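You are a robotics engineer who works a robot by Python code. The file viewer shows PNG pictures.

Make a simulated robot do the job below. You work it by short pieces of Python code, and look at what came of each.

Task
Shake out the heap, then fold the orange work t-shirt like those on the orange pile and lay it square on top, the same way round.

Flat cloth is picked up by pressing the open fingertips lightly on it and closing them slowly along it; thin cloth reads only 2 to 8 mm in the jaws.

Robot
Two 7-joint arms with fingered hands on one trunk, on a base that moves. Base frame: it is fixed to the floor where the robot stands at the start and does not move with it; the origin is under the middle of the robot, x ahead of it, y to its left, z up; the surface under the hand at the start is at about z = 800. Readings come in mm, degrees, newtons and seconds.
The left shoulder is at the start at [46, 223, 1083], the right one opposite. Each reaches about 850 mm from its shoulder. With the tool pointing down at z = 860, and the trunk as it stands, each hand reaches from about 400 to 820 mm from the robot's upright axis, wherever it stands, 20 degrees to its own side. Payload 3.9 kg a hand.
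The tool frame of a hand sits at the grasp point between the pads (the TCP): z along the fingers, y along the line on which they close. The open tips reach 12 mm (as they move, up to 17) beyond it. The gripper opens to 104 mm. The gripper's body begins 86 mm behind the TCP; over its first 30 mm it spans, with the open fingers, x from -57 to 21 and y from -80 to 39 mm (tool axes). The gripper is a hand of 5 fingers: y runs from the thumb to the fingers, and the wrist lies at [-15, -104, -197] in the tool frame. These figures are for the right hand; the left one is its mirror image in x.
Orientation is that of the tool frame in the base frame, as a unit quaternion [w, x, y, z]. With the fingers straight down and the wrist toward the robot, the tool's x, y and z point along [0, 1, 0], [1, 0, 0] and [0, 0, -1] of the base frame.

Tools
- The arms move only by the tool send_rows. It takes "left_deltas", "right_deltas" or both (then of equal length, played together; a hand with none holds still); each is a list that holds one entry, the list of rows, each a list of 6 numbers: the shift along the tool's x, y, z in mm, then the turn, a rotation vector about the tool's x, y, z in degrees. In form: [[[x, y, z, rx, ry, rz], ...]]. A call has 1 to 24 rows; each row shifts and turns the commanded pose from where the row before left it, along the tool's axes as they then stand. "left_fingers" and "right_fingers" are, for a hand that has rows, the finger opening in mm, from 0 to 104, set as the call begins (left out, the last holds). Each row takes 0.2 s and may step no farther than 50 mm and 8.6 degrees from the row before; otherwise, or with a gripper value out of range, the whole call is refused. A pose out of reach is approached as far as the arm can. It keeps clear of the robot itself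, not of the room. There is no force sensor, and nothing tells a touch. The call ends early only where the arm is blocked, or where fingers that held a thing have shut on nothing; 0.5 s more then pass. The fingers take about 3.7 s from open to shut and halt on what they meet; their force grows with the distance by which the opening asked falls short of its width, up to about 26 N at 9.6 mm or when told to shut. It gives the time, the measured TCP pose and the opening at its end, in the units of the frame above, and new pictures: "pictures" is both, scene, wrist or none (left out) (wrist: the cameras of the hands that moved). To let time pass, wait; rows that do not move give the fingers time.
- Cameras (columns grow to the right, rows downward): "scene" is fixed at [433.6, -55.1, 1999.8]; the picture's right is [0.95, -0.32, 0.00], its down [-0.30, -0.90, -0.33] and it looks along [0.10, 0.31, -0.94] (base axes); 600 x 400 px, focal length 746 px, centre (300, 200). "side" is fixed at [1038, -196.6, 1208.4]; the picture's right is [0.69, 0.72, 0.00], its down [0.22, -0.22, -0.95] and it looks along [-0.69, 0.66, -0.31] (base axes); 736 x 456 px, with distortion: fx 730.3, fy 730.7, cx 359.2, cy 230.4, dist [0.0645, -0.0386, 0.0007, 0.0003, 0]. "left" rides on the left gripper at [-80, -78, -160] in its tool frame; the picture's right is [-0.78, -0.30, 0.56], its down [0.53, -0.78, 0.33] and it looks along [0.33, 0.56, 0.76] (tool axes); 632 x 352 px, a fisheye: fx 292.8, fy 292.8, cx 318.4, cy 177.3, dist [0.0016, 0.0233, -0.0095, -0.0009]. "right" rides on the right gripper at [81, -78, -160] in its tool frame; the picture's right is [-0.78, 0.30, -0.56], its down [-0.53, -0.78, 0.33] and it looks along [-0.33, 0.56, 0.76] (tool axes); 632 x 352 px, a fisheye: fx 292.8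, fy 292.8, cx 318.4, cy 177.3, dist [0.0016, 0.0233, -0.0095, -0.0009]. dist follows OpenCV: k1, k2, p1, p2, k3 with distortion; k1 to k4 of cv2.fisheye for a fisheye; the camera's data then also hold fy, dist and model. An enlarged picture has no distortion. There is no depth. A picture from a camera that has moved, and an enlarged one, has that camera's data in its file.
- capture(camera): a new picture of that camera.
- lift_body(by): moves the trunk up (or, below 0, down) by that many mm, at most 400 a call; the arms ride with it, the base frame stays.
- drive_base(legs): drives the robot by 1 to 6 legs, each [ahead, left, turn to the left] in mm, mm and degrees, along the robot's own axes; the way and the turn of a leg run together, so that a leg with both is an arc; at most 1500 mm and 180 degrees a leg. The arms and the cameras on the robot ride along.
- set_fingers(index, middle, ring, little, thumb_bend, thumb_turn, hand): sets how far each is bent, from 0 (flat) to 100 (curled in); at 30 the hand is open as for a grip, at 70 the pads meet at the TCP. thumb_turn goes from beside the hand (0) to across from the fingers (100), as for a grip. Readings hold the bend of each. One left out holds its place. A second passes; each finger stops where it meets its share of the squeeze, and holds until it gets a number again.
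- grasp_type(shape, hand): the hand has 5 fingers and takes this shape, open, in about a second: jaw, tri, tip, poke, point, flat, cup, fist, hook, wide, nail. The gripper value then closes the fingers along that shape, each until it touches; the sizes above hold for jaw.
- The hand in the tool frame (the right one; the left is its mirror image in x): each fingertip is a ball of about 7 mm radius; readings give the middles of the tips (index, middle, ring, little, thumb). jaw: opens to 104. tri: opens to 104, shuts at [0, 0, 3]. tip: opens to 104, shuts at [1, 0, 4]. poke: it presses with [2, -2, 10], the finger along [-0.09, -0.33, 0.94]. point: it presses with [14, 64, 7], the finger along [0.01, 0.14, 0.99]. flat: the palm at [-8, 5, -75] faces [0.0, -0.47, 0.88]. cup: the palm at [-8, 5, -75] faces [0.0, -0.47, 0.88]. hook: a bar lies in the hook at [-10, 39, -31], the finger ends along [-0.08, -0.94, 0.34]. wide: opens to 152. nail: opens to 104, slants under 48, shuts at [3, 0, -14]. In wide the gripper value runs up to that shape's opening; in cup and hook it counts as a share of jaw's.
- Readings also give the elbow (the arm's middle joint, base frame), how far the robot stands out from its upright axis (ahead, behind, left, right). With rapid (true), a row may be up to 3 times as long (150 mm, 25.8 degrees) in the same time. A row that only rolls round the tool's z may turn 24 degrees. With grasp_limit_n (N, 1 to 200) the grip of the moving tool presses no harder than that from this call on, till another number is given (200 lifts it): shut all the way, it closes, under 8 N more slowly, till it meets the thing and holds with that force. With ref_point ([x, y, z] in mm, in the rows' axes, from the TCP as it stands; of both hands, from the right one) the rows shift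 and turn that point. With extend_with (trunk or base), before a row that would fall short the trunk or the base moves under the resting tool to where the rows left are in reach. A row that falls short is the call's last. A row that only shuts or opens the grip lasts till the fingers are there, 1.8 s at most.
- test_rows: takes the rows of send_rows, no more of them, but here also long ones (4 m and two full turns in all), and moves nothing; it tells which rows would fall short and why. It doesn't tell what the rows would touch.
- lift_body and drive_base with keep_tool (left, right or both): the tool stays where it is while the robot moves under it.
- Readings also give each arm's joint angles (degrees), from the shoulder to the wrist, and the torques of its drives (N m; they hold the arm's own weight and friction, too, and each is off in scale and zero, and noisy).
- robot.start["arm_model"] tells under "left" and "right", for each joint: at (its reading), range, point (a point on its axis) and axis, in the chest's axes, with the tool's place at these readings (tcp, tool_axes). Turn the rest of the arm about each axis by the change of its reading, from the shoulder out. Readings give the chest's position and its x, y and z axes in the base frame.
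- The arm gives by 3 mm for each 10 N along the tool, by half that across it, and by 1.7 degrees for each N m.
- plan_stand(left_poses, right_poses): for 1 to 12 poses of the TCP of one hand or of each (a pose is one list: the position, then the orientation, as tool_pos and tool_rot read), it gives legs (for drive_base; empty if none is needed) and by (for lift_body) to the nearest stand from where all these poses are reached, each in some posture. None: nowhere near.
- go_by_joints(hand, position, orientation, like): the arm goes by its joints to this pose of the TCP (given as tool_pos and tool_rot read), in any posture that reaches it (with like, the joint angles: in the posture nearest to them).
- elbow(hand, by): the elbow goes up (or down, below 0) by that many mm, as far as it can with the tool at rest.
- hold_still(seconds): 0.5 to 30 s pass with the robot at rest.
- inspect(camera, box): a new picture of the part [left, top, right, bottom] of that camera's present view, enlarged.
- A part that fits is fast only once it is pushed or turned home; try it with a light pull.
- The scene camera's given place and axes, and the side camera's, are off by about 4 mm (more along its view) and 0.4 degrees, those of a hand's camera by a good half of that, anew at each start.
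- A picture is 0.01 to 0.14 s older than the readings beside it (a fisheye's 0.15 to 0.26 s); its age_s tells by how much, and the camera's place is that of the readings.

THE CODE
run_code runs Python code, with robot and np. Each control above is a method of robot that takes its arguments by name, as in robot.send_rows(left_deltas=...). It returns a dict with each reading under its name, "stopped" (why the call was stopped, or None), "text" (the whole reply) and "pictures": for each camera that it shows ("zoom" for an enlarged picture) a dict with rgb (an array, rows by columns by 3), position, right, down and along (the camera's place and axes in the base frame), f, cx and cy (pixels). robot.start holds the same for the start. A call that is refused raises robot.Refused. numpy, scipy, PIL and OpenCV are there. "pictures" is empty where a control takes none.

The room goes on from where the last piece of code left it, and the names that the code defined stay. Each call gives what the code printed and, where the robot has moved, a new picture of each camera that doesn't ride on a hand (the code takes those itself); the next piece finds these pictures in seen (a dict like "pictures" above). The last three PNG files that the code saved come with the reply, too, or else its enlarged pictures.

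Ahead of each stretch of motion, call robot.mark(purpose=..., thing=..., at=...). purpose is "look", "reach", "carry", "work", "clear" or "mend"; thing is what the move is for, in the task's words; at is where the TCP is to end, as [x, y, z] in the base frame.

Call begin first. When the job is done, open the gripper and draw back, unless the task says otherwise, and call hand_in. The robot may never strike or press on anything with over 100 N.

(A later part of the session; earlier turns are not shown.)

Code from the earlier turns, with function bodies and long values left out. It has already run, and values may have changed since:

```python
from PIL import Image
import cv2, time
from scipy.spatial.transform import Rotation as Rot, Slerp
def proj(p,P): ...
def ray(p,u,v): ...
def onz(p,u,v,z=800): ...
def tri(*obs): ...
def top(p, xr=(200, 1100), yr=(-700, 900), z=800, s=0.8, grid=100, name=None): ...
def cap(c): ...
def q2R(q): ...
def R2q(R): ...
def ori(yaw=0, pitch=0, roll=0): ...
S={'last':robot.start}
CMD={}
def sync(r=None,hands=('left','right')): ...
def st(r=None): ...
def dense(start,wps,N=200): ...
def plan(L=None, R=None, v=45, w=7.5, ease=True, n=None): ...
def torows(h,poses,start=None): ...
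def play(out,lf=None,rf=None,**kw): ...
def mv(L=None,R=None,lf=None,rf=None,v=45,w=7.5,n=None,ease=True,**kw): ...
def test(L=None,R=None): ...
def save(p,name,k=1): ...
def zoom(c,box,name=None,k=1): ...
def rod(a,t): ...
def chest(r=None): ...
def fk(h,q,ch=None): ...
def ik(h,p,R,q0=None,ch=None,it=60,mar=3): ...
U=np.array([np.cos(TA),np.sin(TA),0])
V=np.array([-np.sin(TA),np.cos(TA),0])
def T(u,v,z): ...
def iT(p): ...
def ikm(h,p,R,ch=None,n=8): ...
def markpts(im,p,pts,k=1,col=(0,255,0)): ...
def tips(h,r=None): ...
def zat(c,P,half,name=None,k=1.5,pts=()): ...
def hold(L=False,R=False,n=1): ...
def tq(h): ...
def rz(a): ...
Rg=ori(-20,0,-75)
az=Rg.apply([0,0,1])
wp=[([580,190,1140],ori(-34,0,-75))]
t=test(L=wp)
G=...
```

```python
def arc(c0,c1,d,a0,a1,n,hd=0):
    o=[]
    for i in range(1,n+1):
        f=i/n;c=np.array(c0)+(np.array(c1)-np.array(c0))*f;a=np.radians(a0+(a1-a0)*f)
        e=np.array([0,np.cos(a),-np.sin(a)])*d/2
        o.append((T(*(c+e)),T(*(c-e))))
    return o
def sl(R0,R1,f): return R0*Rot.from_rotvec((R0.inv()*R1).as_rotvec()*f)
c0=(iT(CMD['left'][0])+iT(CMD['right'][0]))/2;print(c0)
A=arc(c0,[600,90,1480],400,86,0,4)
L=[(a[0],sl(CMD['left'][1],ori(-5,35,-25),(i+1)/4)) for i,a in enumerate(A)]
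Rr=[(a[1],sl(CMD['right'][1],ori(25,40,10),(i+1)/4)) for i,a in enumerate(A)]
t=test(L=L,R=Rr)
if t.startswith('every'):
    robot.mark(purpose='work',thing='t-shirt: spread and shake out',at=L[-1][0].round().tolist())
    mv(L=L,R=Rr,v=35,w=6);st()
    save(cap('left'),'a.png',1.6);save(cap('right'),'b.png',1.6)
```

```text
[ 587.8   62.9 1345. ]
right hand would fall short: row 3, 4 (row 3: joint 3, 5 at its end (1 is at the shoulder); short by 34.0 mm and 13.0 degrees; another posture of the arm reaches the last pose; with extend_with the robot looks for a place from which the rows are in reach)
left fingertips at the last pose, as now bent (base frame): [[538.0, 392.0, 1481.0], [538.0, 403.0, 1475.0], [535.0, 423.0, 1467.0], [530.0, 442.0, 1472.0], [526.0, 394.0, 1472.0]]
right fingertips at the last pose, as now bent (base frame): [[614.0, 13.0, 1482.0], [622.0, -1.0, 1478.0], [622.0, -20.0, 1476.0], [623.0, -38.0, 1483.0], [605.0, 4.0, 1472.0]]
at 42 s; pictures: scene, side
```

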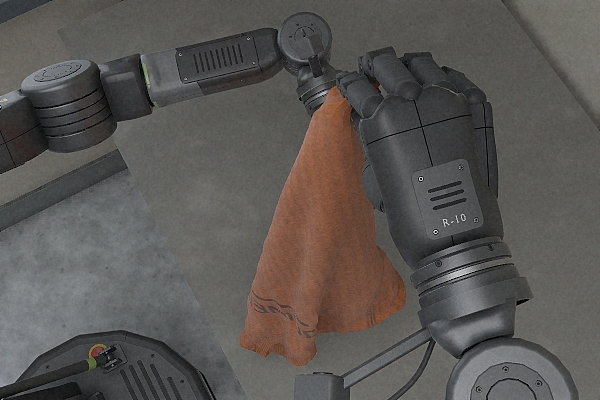

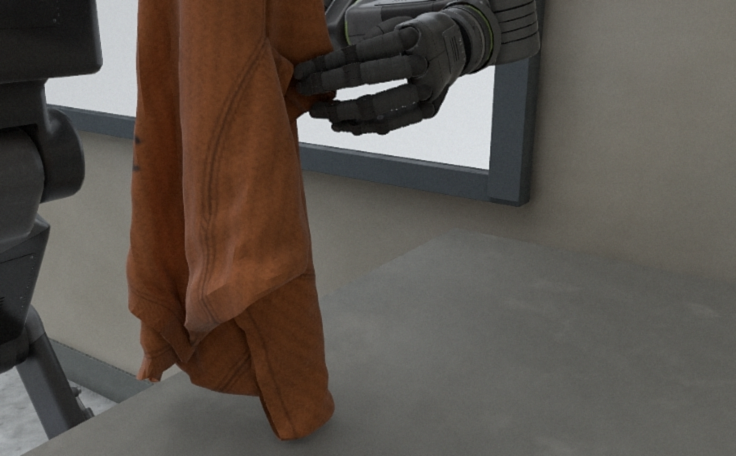

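```python
import io,contextlib
def tq_(L=None,R=None):
    with contextlib.redirect_stdout(io.StringIO()): t=test(L,R)
    return t.split('\n')[0] if t.startswith('every') else ' | '.join(x[:150] for x in t.split('\n') if 'short' in x)
for name,os_ in {'a':[ori(65,58),ori(45,62),ori(25,60),ori(20,45)],'b':[ori(70,50),ori(55,45),ori(40,40),ori(25,35)],'c':[ori(70,60),ori(55,65),ori(40,70),ori(25,70)],'d':[ori(70,45,-10),ori(55,35,-10),ori(40,30,-10),ori(25,30,0)],'e':[ori(60,55),ori(35,55),ori(25,50),ori(25,40,0)]}.items():
    print(name,tq_(R=[(a[1],o) for a,o in zip(A,os_)]+[(T(500,-110,900),ori(11,10))]))
```

```text
a right hand would fall short: row 5 (row 5: joint 5 at its end (1 is at the shoulder); short by 35.0 mm and 2.0 degrees; another posture of the arm rea
b right hand would fall short: row 2, 3, 4, 5 (row 2: joint 3, 5 at its end (1 is at the shoulder); short by 5.0 mm and 2.0 degrees; another posture of 
c right hand would fall short: row 5 (row 5: joint 5 at its end (1 is at the shoulder); short by 157.0 mm and 16.0 degrees; another posture of the arm r
d right hand would fall short: row 2, 3, 4, 5 (row 2: joint 3, 5 at its end (1 is at the shoulder); short by 28.0 mm and 10.0 degrees; another posture o
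e right hand would fall short: row 2, 3, 4, 5 (row 2: joint 3, 5 at its end (1 is at the shoulder); short by 19.0 mm and 9.0 degrees; another posture of
at 42 s; pictures: scene, side
```

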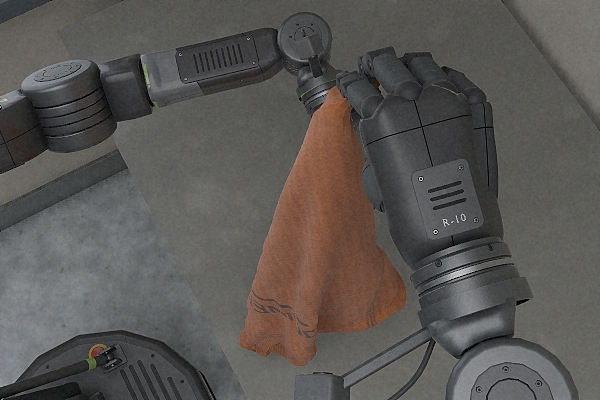

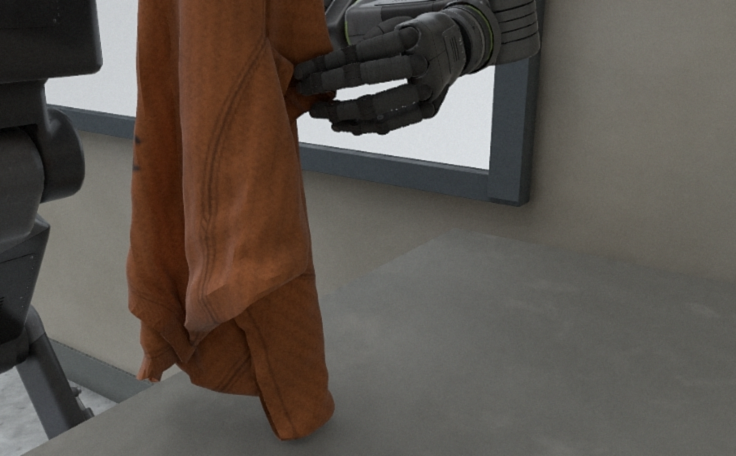

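```python
Rr=[(a[1],o) for a,o in zip(A,[ori(65,58),ori(45,62),ori(25,60),ori(20,45)])]
robot.mark(purpose='work',thing='t-shirt: spread and shake out',at=L[-1][0].round().tolist())
mv(L=L,R=Rr,v=35,w=6);st()
save(cap('left'),'a.png',1.6);save(cap('right'),'b.png',1.6)
```

```text
t 46.3 stopped None base [30.5, 107.6, 11.1] trunk [-379.0, 12.0]
  left [533.0, 398.9, 1479.5] y [0.84 0.17 0.52] z [ 0.54 -0.4  -0.74] w 0.0 elb [174.0, 593.0, 1343.0] q [107, 47, -55, 89, 76, -68, 47] err [-0.6 -0.3 -0.5]
  right [610.9, 4.3, 1481.0] y [0.67 0.24 0.71] z [ 0.66  0.24 -0.71] w 0.0 elb [222.0, -309.0, 1485.0] q [159, 45, -130, 100, -108, 36, -118] err [ 0.9 -2.2  1. ]
at 47 s; pictures: scene, side, a.png, b.png
```

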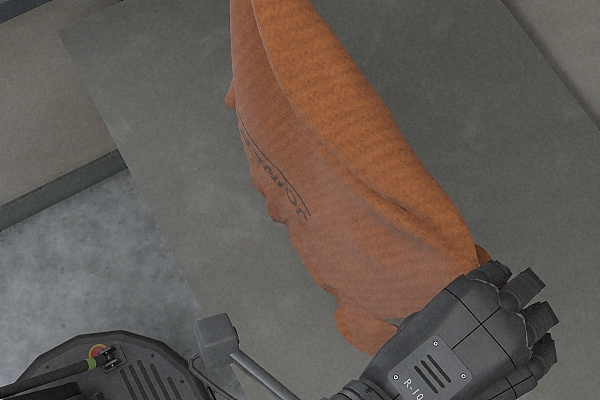

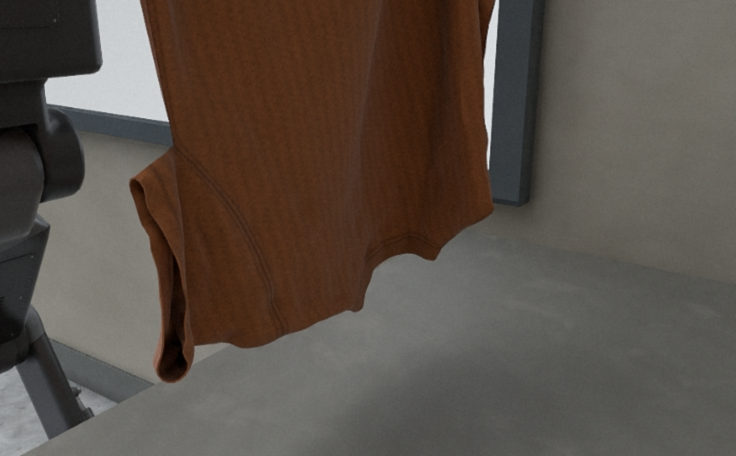

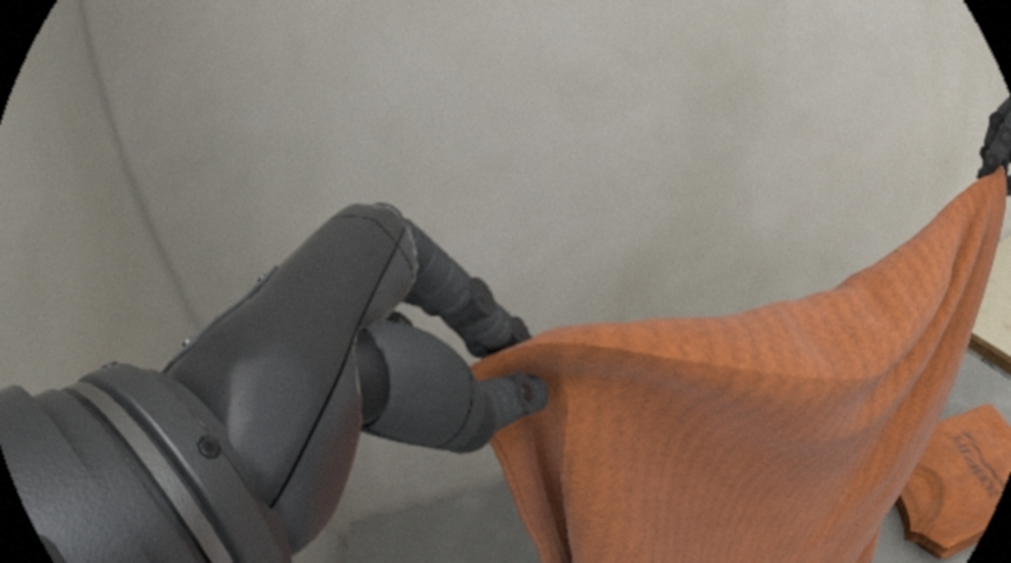

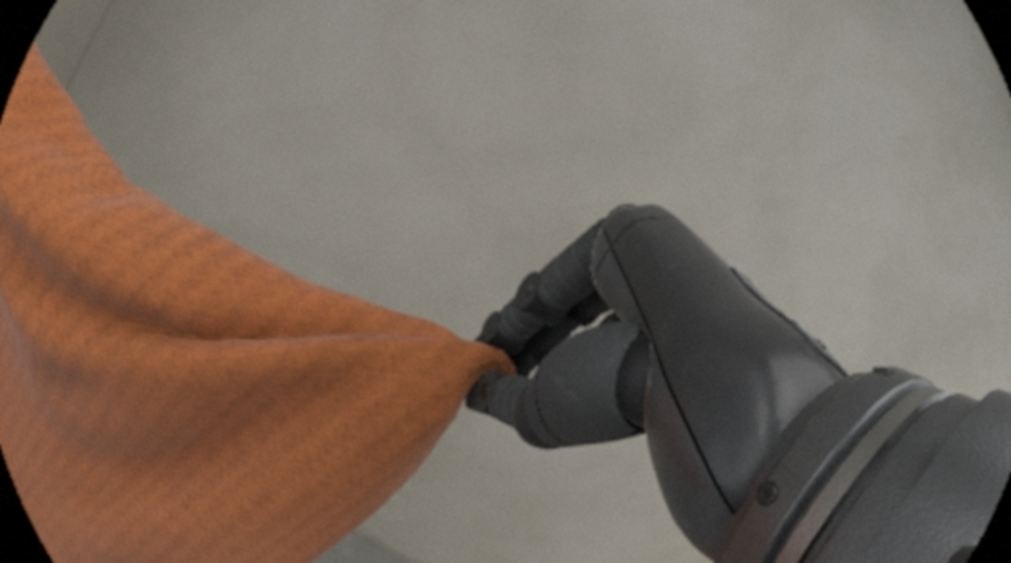

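```python
robot.mark(purpose='work',thing='t-shirt: shake out',at=T(600,300,1480).round().tolist())
Lp=T(600,300,1480);Rp=T(600,-118,1480);Lo=CMD['left'][1];Ro=CMD['right'][1]
offs=[(15,50),(15,50),(-15,-45),(-15,-45),(15,50),(15,50),(-15,-45),(-15,-45),(0,0),(0,0)]
out={'left':[(Lp+T(a,0,b),Lo) for a,b in offs],'right':[(Rp+T(a,0,b),Ro) for a,b in offs]}
print(tq_(L=out['left'],R=out['right']))
play(out,rapid=True);st()
save(cap('left'),'a.png',1.6);zoom('scene',[180,0,480,380],'b.png',2)
```

```text
every row is in reach
t 49.5 stopped None base [30.5, 107.6, 11.1] trunk [-379.0, 12.0]
  left [530.7, 408.9, 1479.9] y [0.84 0.17 0.52] z [ 0.54 -0.39 -0.74] w 0.0 elb [170.0, 597.0, 1340.0] q [106, 48, -54, 89, 76, -68, 46] err [-1.  -0.1 -0.1]
  right [611.9, -4.2, 1481.3] y [0.67 0.24 0.71] z [ 0.66  0.24 -0.71] w 0.0 elb [250.0, -325.0, 1448.0] q [148, 51, -114, 100, -111, 45, -124] err [ 0.4 -2.9  1.3]
at 50 s; pictures: scene, side, a.png, b.png
```

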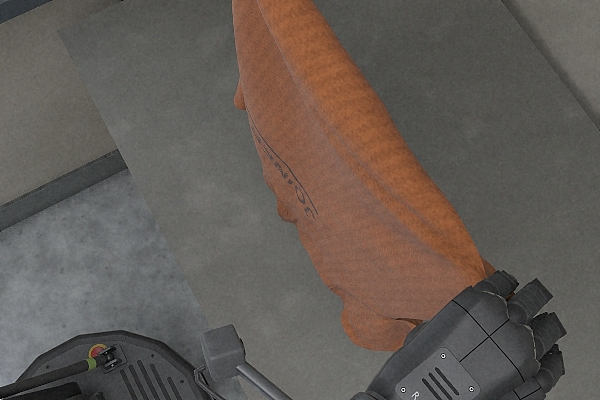

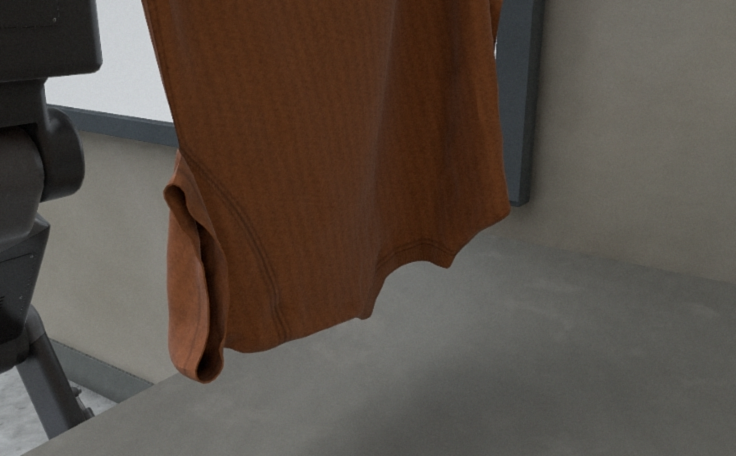

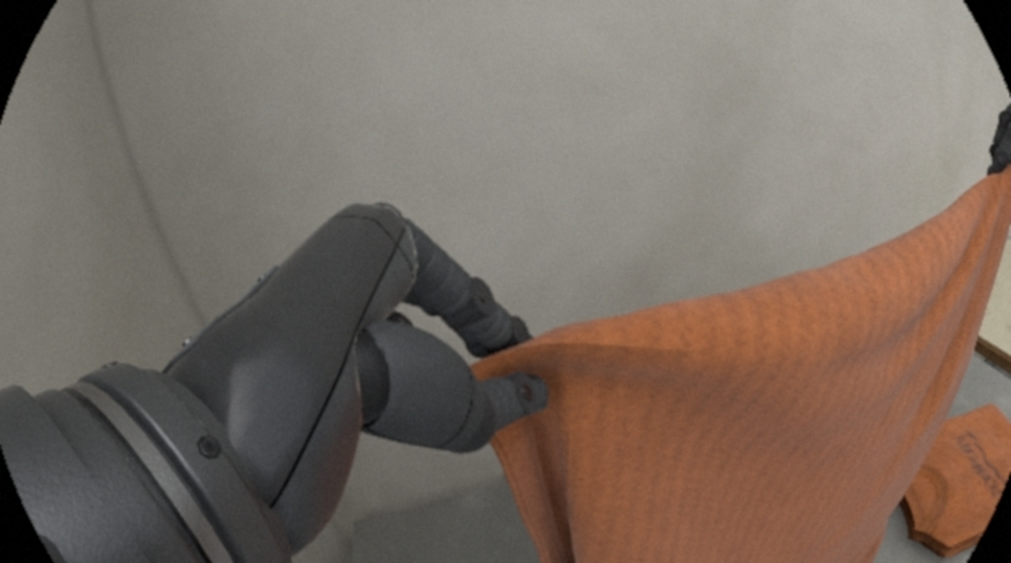

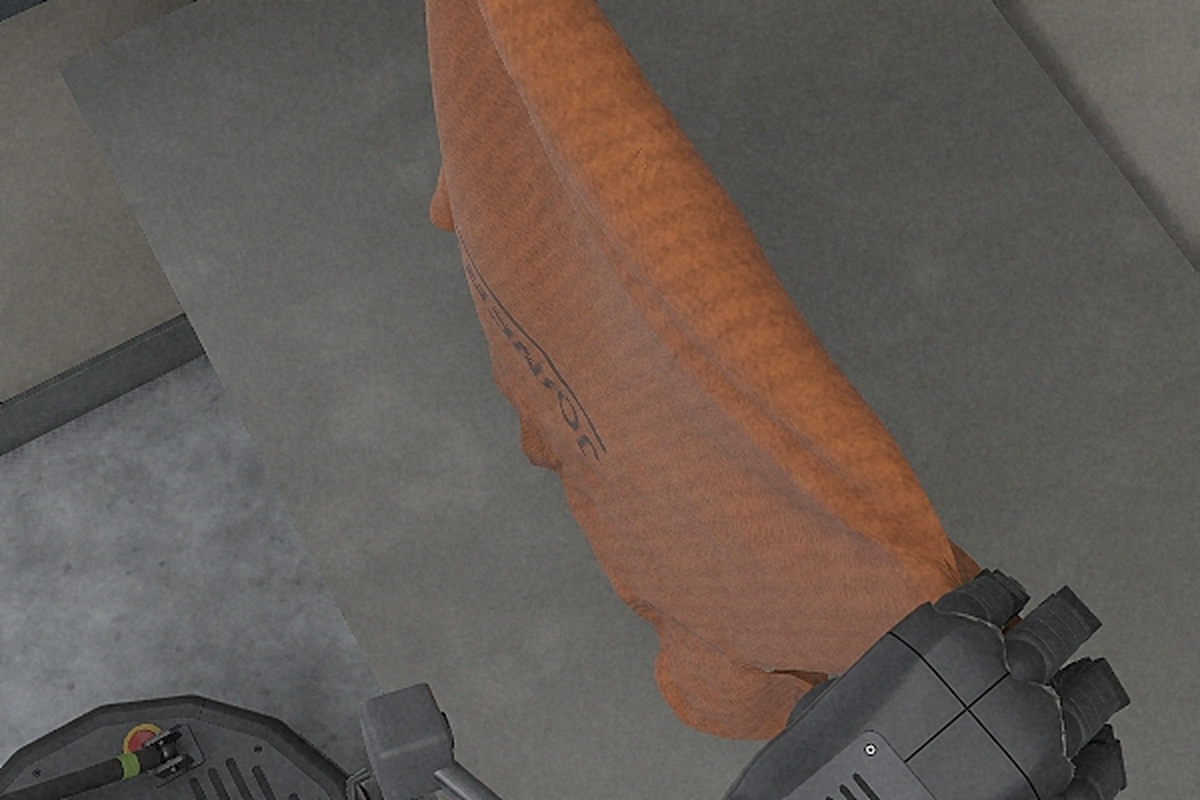

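```python
sc=cap('scene');sd=cap('side');st()
def rob(p):
    x,y,h=S['last']['robot x, y, heading'];return rz(-h).apply(np.array(p)-[x,y,0]).round()
print('base',[rob(onz(sc,u,v,260))[:2].tolist() for u,v in [(25,375),(45,352),(80,333),(118,330),(160,343),(190,357),(207,378),(216,398)]])
def onu(p,a,b,u):
    o,d=ray(p,a,b);return iT(o+d*(u-o@U)/(d@U))
for n,(a,b) in dict(armpitR=(178,150),shR=(283,340),colR=(367,318),colL=(448,268),shL=(510,213),slR=(205,383),slR2=(172,186)).items():print(n,onu(sd,a,b,610))
print('sleeve L',[iT(onz(sc,238,105,z)) for z in (950,1000,1100)])
print('window',[iT(o+d*(vv-o@V)/(d@V)) for o,d in [ray(sd,520,206),ray(sd,205,150)] for vv in (750,803)])
Za=zoom('side',[100,120,540,400],'a.png',1.6);save(sc,'b.png',2)
```

```text
t 49.5 stopped None base [30.5, 107.6, 11.1] trunk [-379.0, 12.0]
  left [530.7, 408.9, 1479.9] y [0.84 0.17 0.52] z [ 0.54 -0.39 -0.74] w 0.0 elb [170.0, 597.0, 1340.0] q [106, 48, -54, 89, 76, -68, 46] err [-1.  -0.1 -0.1]
  right [611.9, -4.2, 1481.3] y [0.67 0.24 0.71] z [ 0.66  0.24 -0.71] w 0.0 elb [250.0, -325.0, 1448.0] q [148, 51, -114, 100, -111, 45, -124] err [ 0.4 -2.9  1.3]
base [[-90.0, 235.0], [-30.0, 260.0], [58.0, 260.0], [138.0, 223.0], [210.0, 148.0], [256.0, 85.0], [268.0, 24.0], [266.0, -26.0]]
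armpitR [ 610.   -70.6 1108.8]
shR [610.   25.9 930.7]
colR [610.  150.2 903.6]
colL [610.  315.6 904.1]
shL [610.  484.  929.2]
slR [610.  -62.  931.7]
slR2 [ 610.   -78.1 1085.9]
sleeve L [array([589. , 367.8, 950. ]), array([ 580.8,  343.8, 1000. ]), array([ 564.2,  295.7, 1100. ])]
window [array([514.3, 750. , 859.8]), array([492.6, 803. , 843.6]), array([-250.6,  750. ,  864.7]), array([-307.8,  803. ,  848.7])]
at 54 s; pictures: a.png, b.png
```

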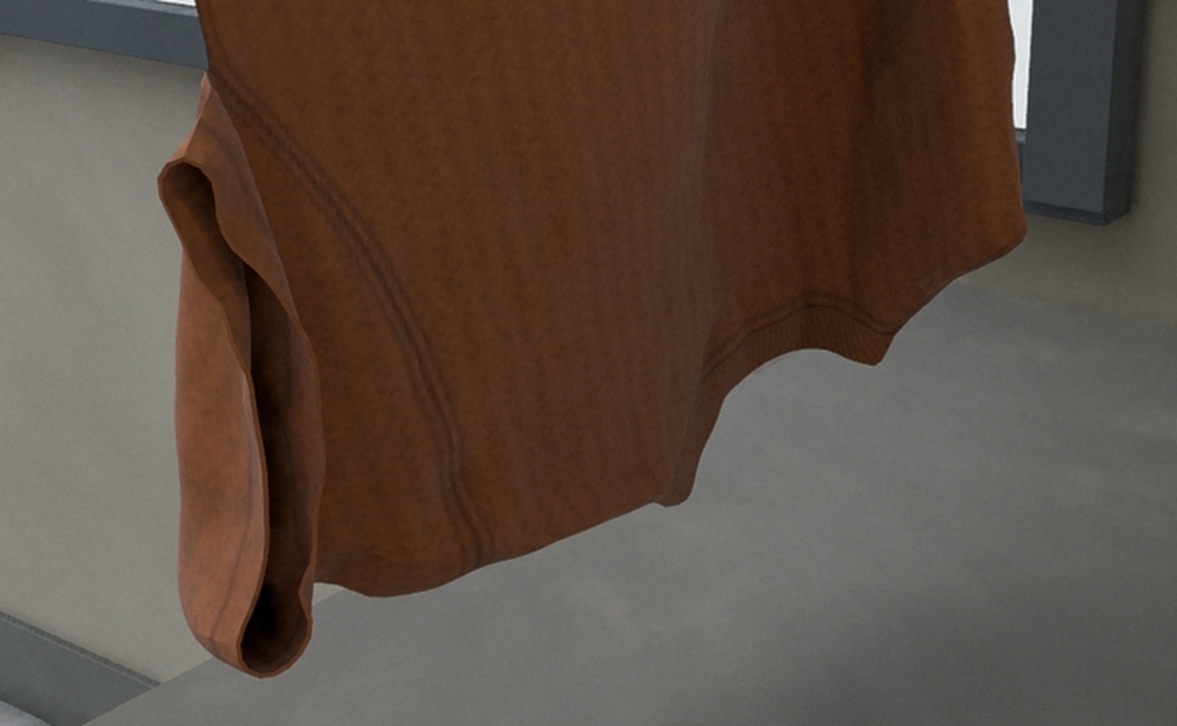

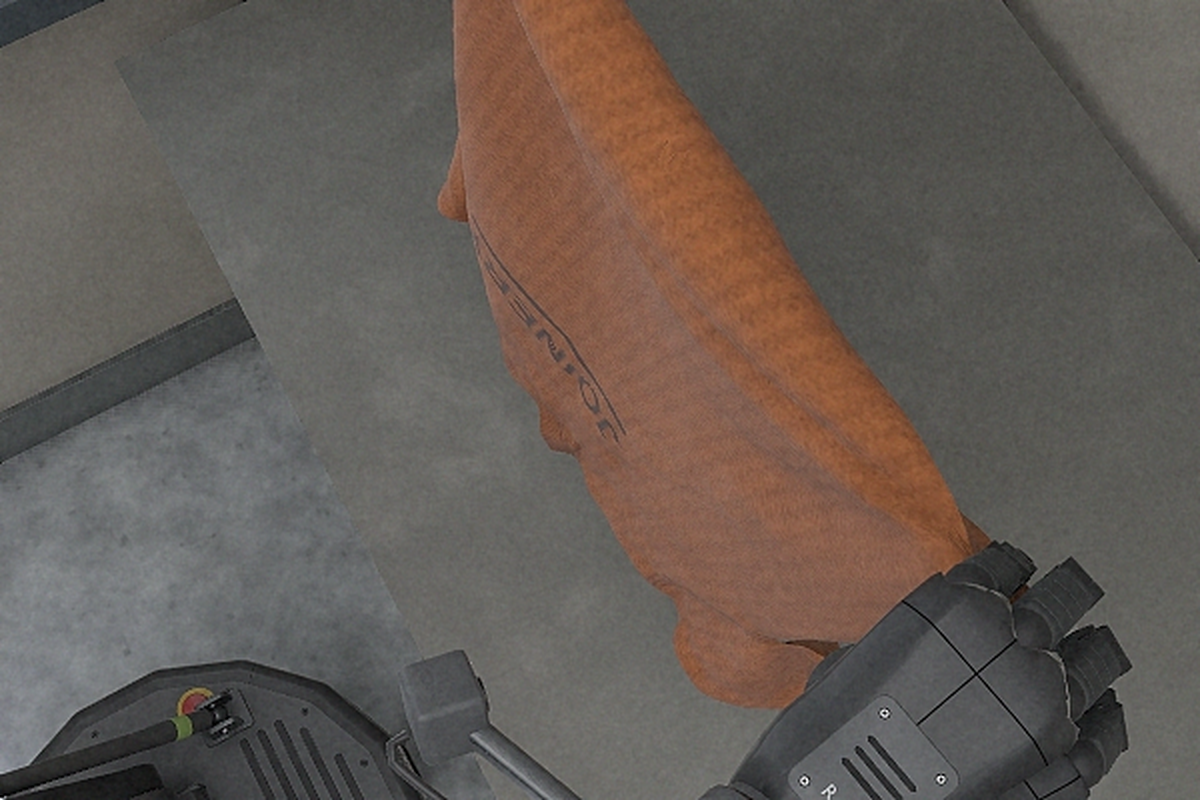

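```python
def ot(yaw=0,pitch=0,roll=0): return ori(yaw+11,pitch,roll)
def chs(u,v,hd=0,z=1264):
    f=(1264-z)/177.;x=-30+37*f;p=7.2*f
    Rb=rz(11+hd);return T(u,v,0)+Rb.apply([x,0,z]),(Rb*Rot.from_euler('y',p,degrees=True)).as_matrix()
def body(h,q,ch):
    x,X,pts,axs=fk(h,q,ch);s=1 if h=='right' else -1
    seg=[(pts[1],pts[3],60),(pts[3],pts[5],48),(pts[5],x+X@[-15*s,0,-80],45),(x+X@[-15*s,0,-80],x+X@[-15*s,0,-15],35),(x+X@[0,-60,-150],x+X@[81*s,-78,-160],20)]
    return np.concatenate([np.c_[np.linspace(a,b,8),np.full(8,r)] for a,b,r in seg])
def sim(steps,qL=None,qR=None):
    q={'left':np.array(qL if qL is not None else S['last']['left_joint angles']),'right':np.array(qR if qR is not None else S['last']['right_joint angles'])};prev=None
    for ch,Lp,Rp in steps:
        e={}
        for h,pp in (('left',Lp),('right',Rp)):
            x,X,_,_=fk(h,q[h],ch);R0=Rot.from_matrix(X)
            for f in np.linspace(.125,1,8): q[h],e[h]=ik(h,x+(pp[0]-x)*f,sl(R0,pp[1],f),q[h],ch,it=25)
        a,b=body('left',q['left'],ch),body('right',q['right'],ch)
        d=(np.linalg.norm(a[:,None,:3]-b[None,:,:3],axis=2)-a[:,None,3]-b[None,:,3]).min()
        print('L',q['left'].round().astype(int).tolist(),round(e['left']),'R',q['right'].round().astype(int).tolist(),round(e['right']),'gap',round(d),'maxv',round((a[:,:3]@V+a[:,3]).max()))
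S1=chs(95,-130);S2=chs(95,230,z=1094)
sim([(S1,(T(770,-30,1440),ot(-25,45,-20)),(T(520,-330,1480),ot(10,50))),
(S1,(T(850,-200,1400),ot(-30,50,-10)),(T(445,-200,1480),ot(20,50))),
(S1,(T(850,-100,1220),ot(-25,40,-10)),(T(445,-100,1300),ot(25,40))),
(S1,(T(850,0,1080),ot(-20,35,-10)),(T(445,20,1160),ot(30,35))),
(S2,(T(850,360,910),ot(-20,35,-10)),(T(445,380,990),ot(30,35))),
(S2,(T(850,335,825),ot(-15,25,-5)),(T(445,420,825),ot(30,20)))])
```

```text
L [99, 30, -58, 70, 67, -45, 35] 0 R [159, 61, -110, 124, -115, 57, -112] 0 gap 294 maxv 297
L [100, -2, -62, 32, 68, -26, 13] 0 R [163, 47, -102, 130, -110, 59, -96] 0 gap 175 maxv 151
L [84, 17, -68, 55, 56, -27, 27] 0 R [146, 25, -106, 140, -133, 68, -65] 0 gap 154 maxv 229
L [73, 26, -71, 55, 61, -18, 22] 0 R [127, -5, -113, 127, -148, 76, -52] 0 gap 60 maxv 277
L [74, 31, -64, 69, 46, -25, 33] 0 R [133, -6, -108, 131, -145, 83, -52] 0 gap 55 maxv 665
L [72, 22, -66, 61, 36, -32, 37] 0 R [115, -20, -122, 113, -148, 74, -51] 0 gap 32 maxv 620
at 54 s; pictures: none, as the robot has not moved
```

```python
def base_uv():
    x,y,h=S['last']['robot x, y, heading'];return iT([x,y,0])[0],iT([x,y,0])[1],h-11
def drive_to(u,v,hd=0,**kw):
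    x,y,h=S['last']['robot x, y, heading'];d=rz(-h).apply(T(u,v,0)-[x,y,0]);a=hd+11-h
    if abs(a)>1:
        t=np.radians(a);M=np.array([[np.sin(t),-(1-np.cos(t))],[1-np.cos(t),np.sin(t)]])/t;d[:2]=np.linalg.solve(M,d[:2])
    r=robot.drive_base(legs=[[float(d[0]),float(d[1]),float(a)]],**kw);S['last']=r;sync();print('base',np.round(base_uv(),1),r['stopped'],r['t']);return r
def stt():
    r=S['last'];print('t',r['t'],r['stopped'],'base',np.round(base_uv(),1),'chest z',r['chest position'][2])
    for h in ('left','right'):print(' ',h,iT(r[h+'_tool_pos']),'w',r[h+'_gripper_width'],'elb',iT(r[h+'_elbow']).round(),'q',np.round(r[h+'_joint angles']).astype(int).tolist(),'err',(np.array(r[h+'_tool_pos'])-CMD[h][0]).round(1))
robot.mark(purpose='carry',thing='t-shirt: lay it flat, face down, on the table',at=T(850,-200,1410).round().tolist())
drive_to(90,-130);stt()
def pair(c,ang,dz,d=416):
    hz=np.sqrt(d*d-dz*dz);e=np.array([np.cos(np.radians(ang))*hz,np.sin(np.radians(ang))*hz,dz])/2
    return T(*(np.array(c)+e)),T(*(np.array(c)-e))
W=[(pair([645,-160,1475],60,-25),ot(-20,42,-22),ot(8,47)),(pair([650,-190,1460],30,-50),ot(-26,47,-16),ot(12,50)),(pair([655,-205,1450],2,-75),ot(-30,50,-10),ot(15,50))]
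L=[(w[0][0],w[1]) for w in W];Rr=[(w[0][1],w[2]) for w in W]
W2=[(pair([655,-170,1330],2,-75),ot(-28,45,-10),ot(18,46)),(pair([655,-85,1225],2,-75),ot(-25,40,-10),ot(22,40)),(pair([655,10,1125],0,-70),ot(-20,35,-10),ot(28,35))]
L2=[(w[0][0],w[1]) for w in W2];R2=[(w[0][1],w[2]) for w in W2]
t=tq_(L=L+L2,R=Rr+R2);print(t)
if t.startswith('every'):
    mv(L=L,R=Rr,v=30,w=6);stt()
    save(cap('left'),'a.png',1.6);save(cap('right'),'b.png',1.6)
```

```text
base [ 8.830e+01 -1.262e+02 -1.000e-01] None 56.0
t 56.0 None base [ 8.830e+01 -1.262e+02 -1.000e-01] chest z 1265.0
  left [ 639.    64.9 1479.6] w 0.0 elb [ 322.  321. 1340.] q [106, 48, -54, 89, 76, -68, 46] err [0. 0. 0.]
  right [ 637.1 -355.8 1480.7] w 0.0 elb [ 218. -599. 1448.] q [148, 51, -114, 100, -111, 45, -124] err [0. 0. 0.]
every row is in reach
t 60.2 None base [ 8.830e+01 -1.261e+02 -1.000e-01] chest z 1263.8
  left [ 858.9 -199.  1410.2] w 0.0 elb [ 397.    2. 1370.] q [107, -13, -41, 4, 79, -26, -21] err [-0.3 -1.3 -2.3]
  right [ 450.8 -212.4 1487.7] w 0.0 elb [ 215. -577. 1474.] q [150, 46, -88, 127, -112, 72, -100] err [ 0.4 -0.2  0.2]
at 61 s; pictures: scene, side, a.png, b.png
```

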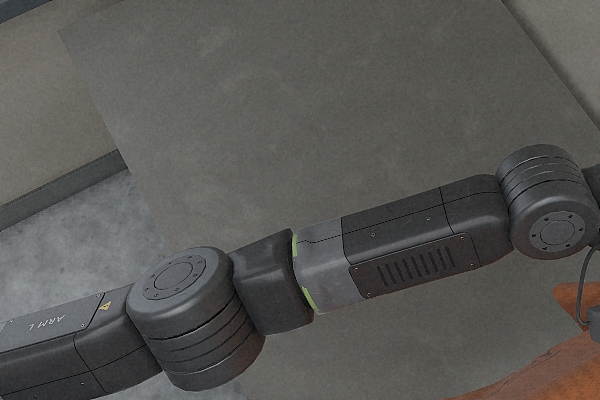

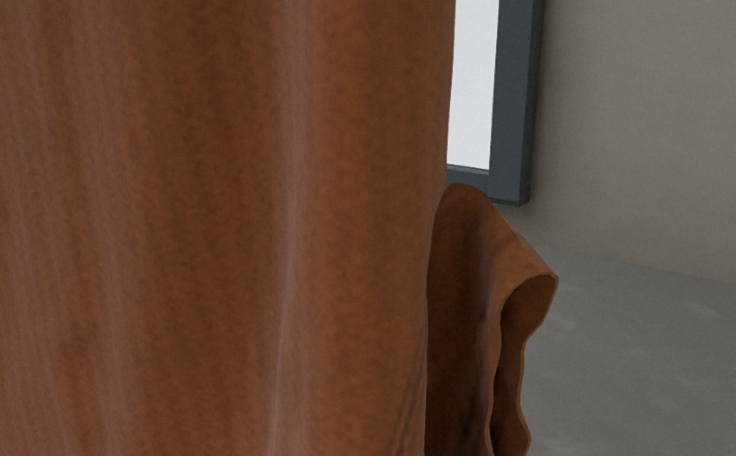

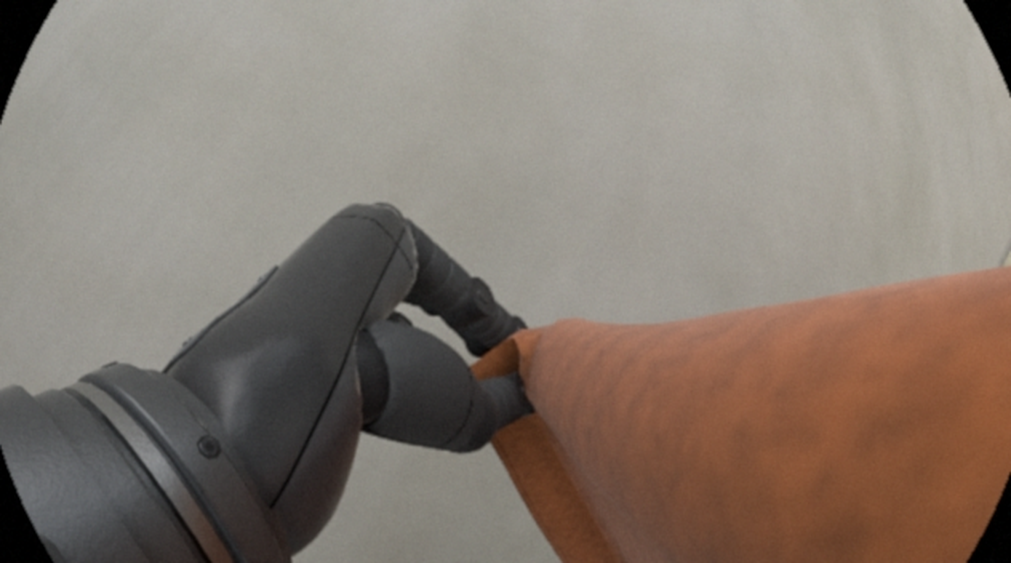

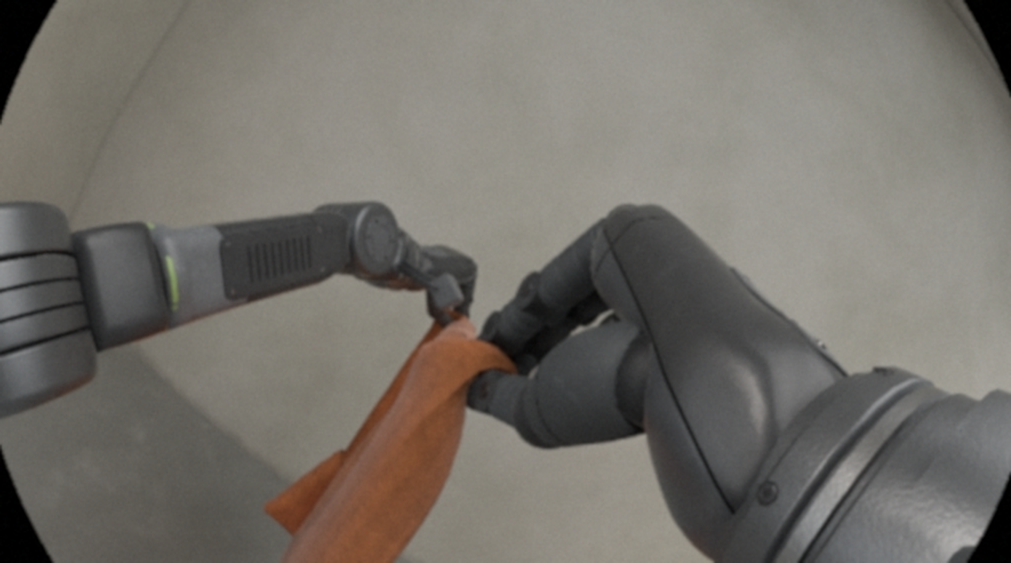

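```python
robot.mark(purpose='carry',thing='t-shirt: lay it flat, face down, on the table',at=L2[-1][0].round().tolist())
mv(L=L2,R=R2,v=35,w=6);stt()
save(cap('left'),'a.png',1.6);save(cap('right'),'b.png',1.6)
```

```text
t 63.7 None base [ 8.830e+01 -1.261e+02 -1.000e-01] chest z 1265.3
  left [ 859.7   12.  1089.4] w 0.0 elb [ 394.  203. 1171.] q [70, 23, -59, 50, 66, -22, 5] err [-0.7  1.9 -0.6]
  right [ 449.4   11.7 1160.4] w 0.0 elb [ 392. -337. 1407.] q [117, 0, -108, 128, -151, 83, -61] err [-0.9  1.5  0.4]
at 64 s; pictures: scene, side, a.png, b.png
```

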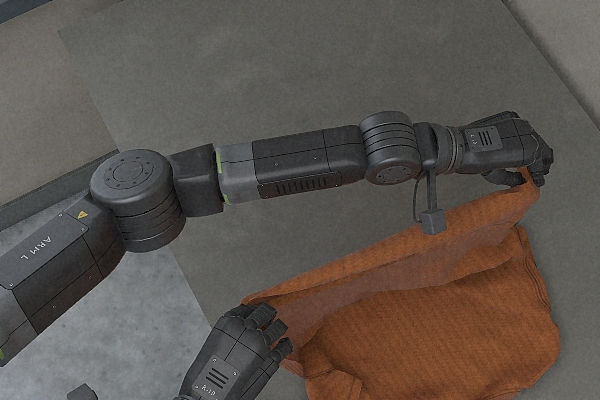

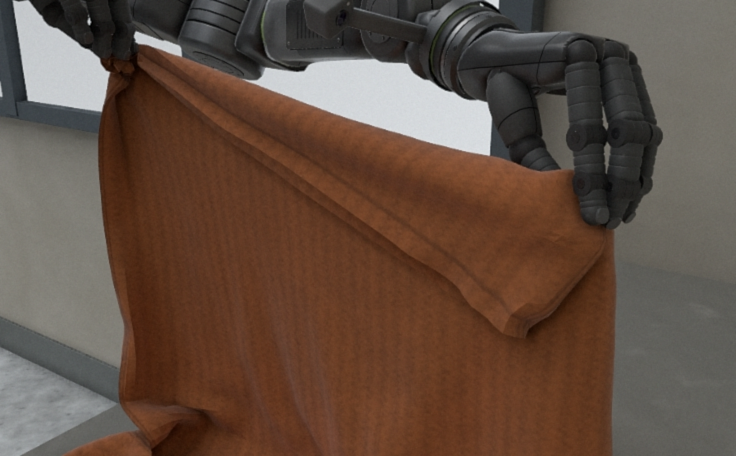

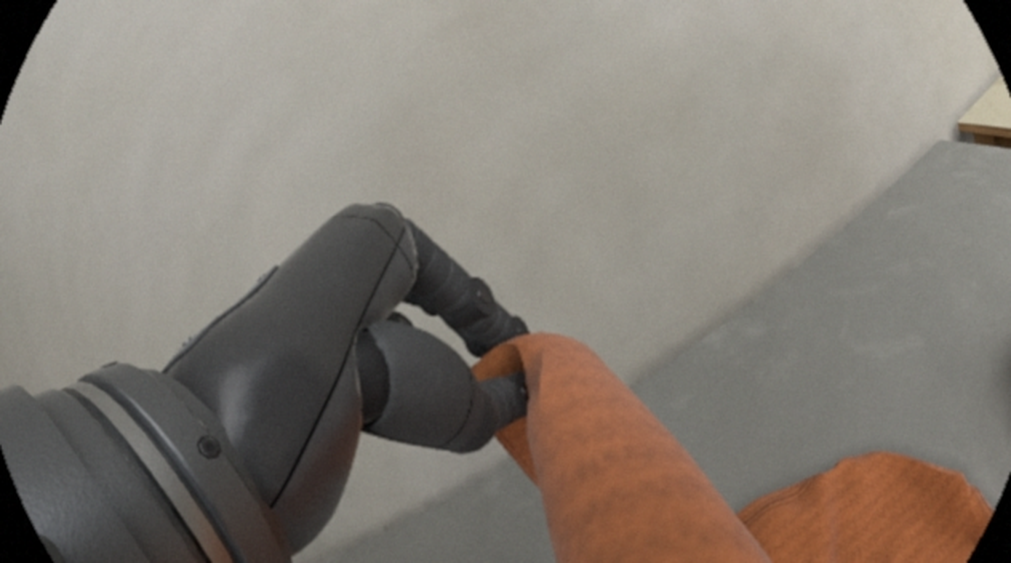

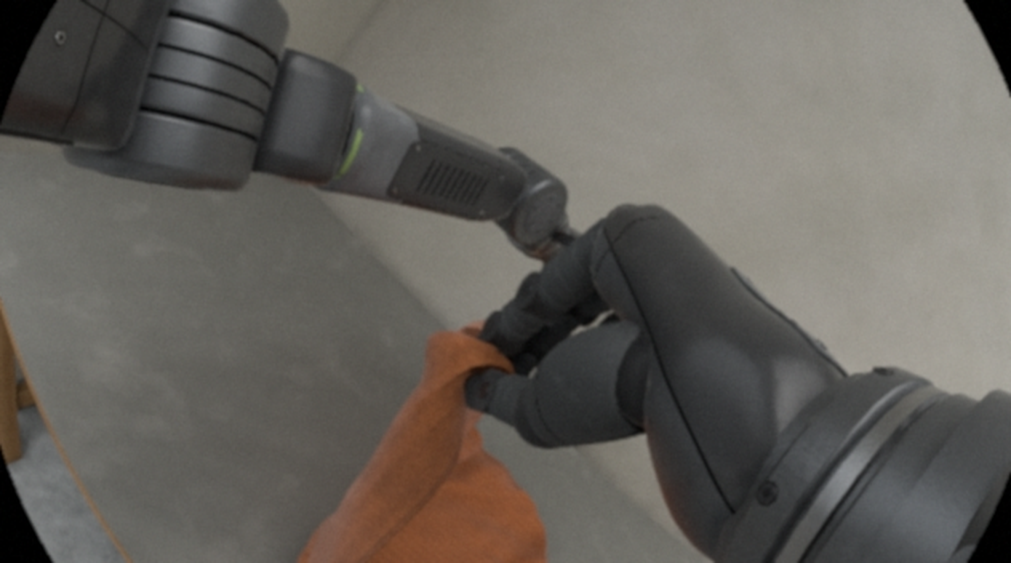

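```python
def ttop(p,ur=(330,1160),vr=(-320,660),z=804,s=1.2,grid=100,name=None,pts=(),gain=1.25):
    H=int((ur[1]-ur[0])*s);W=int((vr[1]-vr[0])*s)
    uu=ur[1]-(np.arange(H)+.5)/s;vv=vr[1]-(np.arange(W)+.5)/s
    P=uu[:,None,None]*U+vv[None,:,None]*V+np.array([0,0,z])
    im=np.zeros((H,W,3),np.uint8)
    for q in (p if isinstance(p,list) else [p]):
        a,b=proj(q,P);h,w=q['rgb'].shape[:2];ok=(a>=0)&(b>=0)&(a<=w-1)&(b<=h-1)
        x=cv2.remap(np.ascontiguousarray(q['rgb']),a.astype('f4'),b.astype('f4'),cv2.INTER_CUBIC,borderMode=cv2.BORDER_REPLICATE);im[ok]=x[ok]
    im=np.clip(im*float(gain),0,255).astype(np.uint8)
    if grid:
        ov=im.copy()
        for x in range(int(np.ceil(ur[0]/grid))*grid,int(ur[1])+1,grid):
            r=int((ur[1]-x)*s);cv2.line(ov,(0,r),(W,r),(255,255,255),1)
            for o in (im,ov):cv2.putText(o,str(x),(2,r-2),0,.4,(255,255,0),1)
        for y in range(int(np.ceil(vr[0]/grid))*grid,int(vr[1])+1,grid):
            c=int((vr[1]-y)*s);cv2.line(ov,(c,0),(c,H),(255,255,255),1)
            for o in (im,ov):cv2.putText(o,str(y),(c+2,12),0,.4,(255,255,0),1)
        im=cv2.addWeighted(im,.8,ov,.2,0)
    for q in pts: cv2.circle(im,(int((vr[1]-q[1])*s),int((ur[1]-q[0])*s)),4,(0,255,0),1)
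    if name: Image.fromarray(im).save(name)
    return im
def scene_hi():
    return [cap('scene')]+[zoom('scene',[a,b,a+300,b+200]) for a in (0,150,300) for b in (0,100,200)]
sc=cap('scene');print([iT(onz(sc,a,b,804)) for a,b in [(560,350),(527,228),(530,385),(490,399)]])
robot.mark(purpose='carry',thing='t-shirt: lay it flat, face down, on the table',at=T(860,350,925).round().tolist())
r=robot.lift_body(by=-165);S['last']=r;sync();stt()
drive_to(90,225);stt()
ttop(scene_hi(),name='a.png');
```

```text
[array([ 856.3, -194.2,  804. ]), array([928. ,  -2.3, 804. ]), array([ 783.4, -215.2,  804. ]), array([ 717.1, -202.1,  804. ])]
t 67.9 None base [ 8.830e+01 -1.261e+02 -1.000e-01] chest z 1097.5
  left [858.3  12.1 927.1] w 0.0 elb [404. 198. 943.] q [64, 21, -34, 65, 47, -37, 5] err [0. 0. 0.]
  right [448.8  11.6 996.9] w 0.0 elb [ 426. -327. 1229.] q [122, -2, -103, 131, -149, 90, -62] err [0. 0. 0.]
base [ 91.1 223.4  -0.4] None 70.8
t 70.8 None base [ 91.1 223.4  -0.4] chest z 1097.4
  left [861.3 370.  924.5] w 0.0 elb [405. 552. 941.] q [64, 21, -34, 65, 46, -36, 6] err [0. 0. 0.]
  right [452.  368.4 995.4] w 0.0 elb [ 430.   28. 1228.] q [122, -2, -103, 131, -149, 90, -62] err [0. 0. 0.]
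at 71 s; pictures: scene, side, a.png
```

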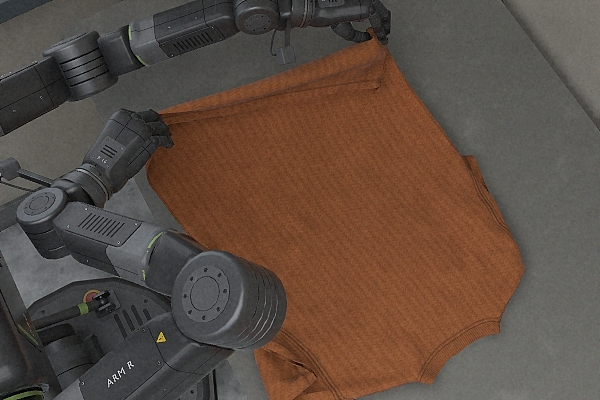

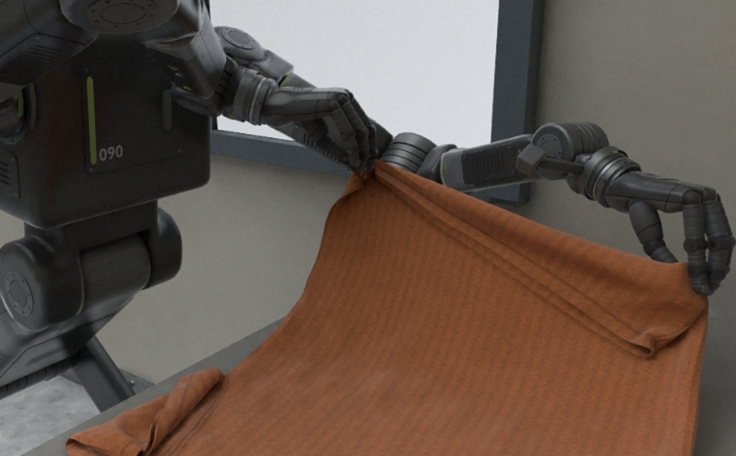

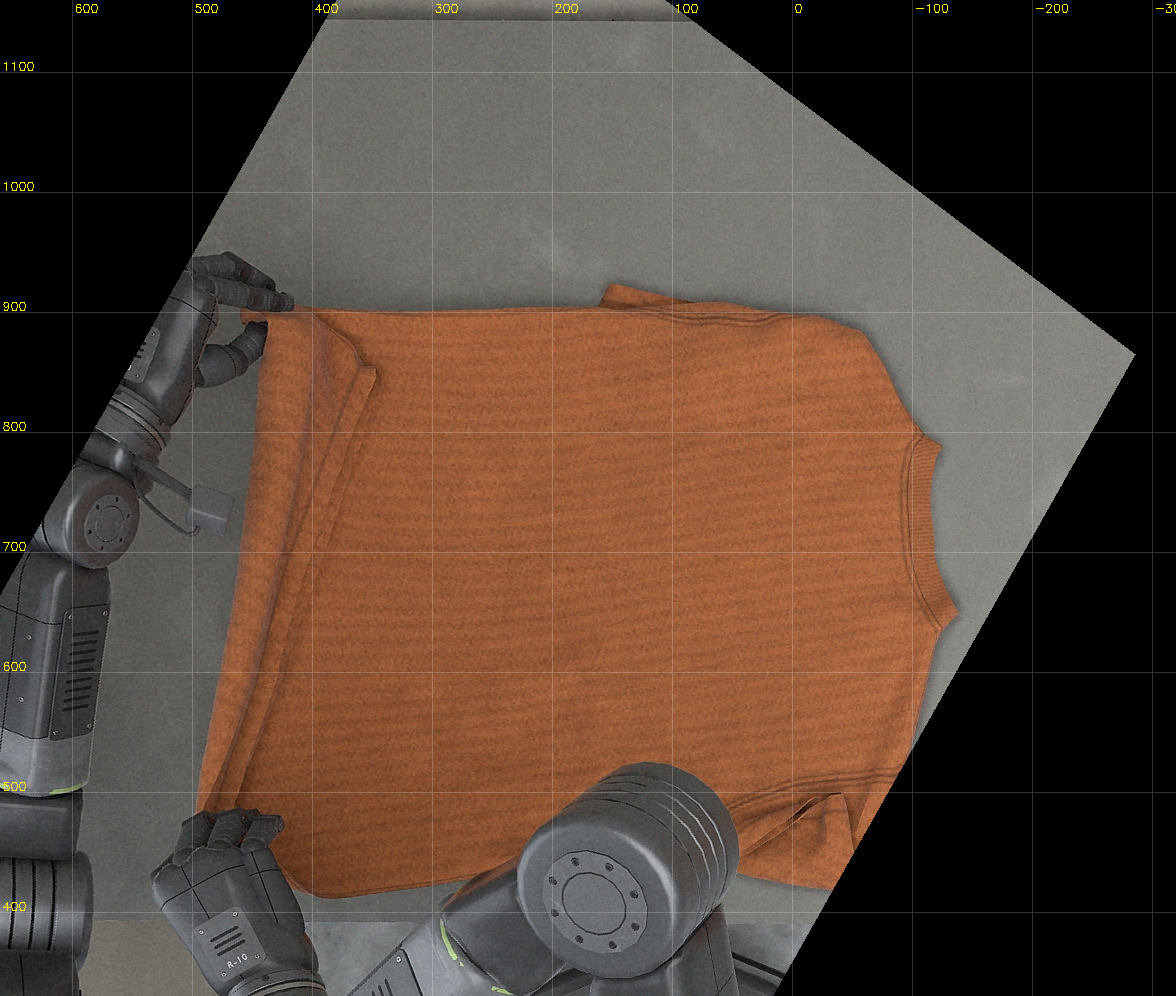

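```python
L=[(T(863,395,870),ot(-18,30,-8)),(T(864,412,822),ot(-15,22,-5))]
for ro in [ot(30,20),ot(45,25),ot(15,5),ot(55,15)]:
    Rr=[(T(454,435,905),sl(CMD['right'][1],ro,.5)),(T(456,476,822),ro)]
    print(tq_(L=L,R=Rr))
```

```text
every row is in reach
every row is in reach
every row is in reach
every row is in reach
at 71 s; pictures: scene, side
```

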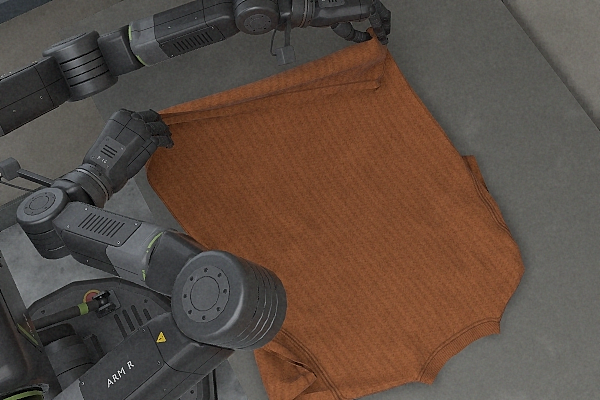

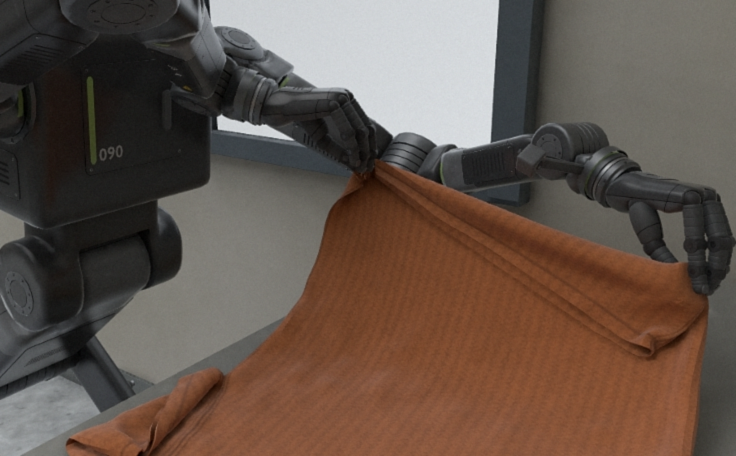

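```python
ro=ot(15,12);Rr=[(T(454,435,905),sl(CMD['right'][1],ro,.5)),(T(456,476,822),ro)]
sim([(chest(),CMD['left'],CMD['right'])]+[(chest(),a,b) for a,b in zip(L,Rr)])
q,e=ik('left',*L[-1]);print(iT(fk('left',q)[2][3]))
```

```text
L [64, 21, -34, 64, 47, -36, 5] 0 R [122, -2, -103, 131, -149, 89, -63] 0 gap 53 maxv 613
L [63, 22, -36, 59, 50, -35, 0] 0 R [111, -17, -107, 110, -142, 87, -63] 0 gap -26 maxv 615
L [65, 20, -38, 51, 47, -38, 0] 0 R [73, -20, -93, 91, -161, 97, -90] 3 gap -57 maxv 604
[409.9 543.5 942.5]
at 71 s; pictures: none, as the robot has not moved
```

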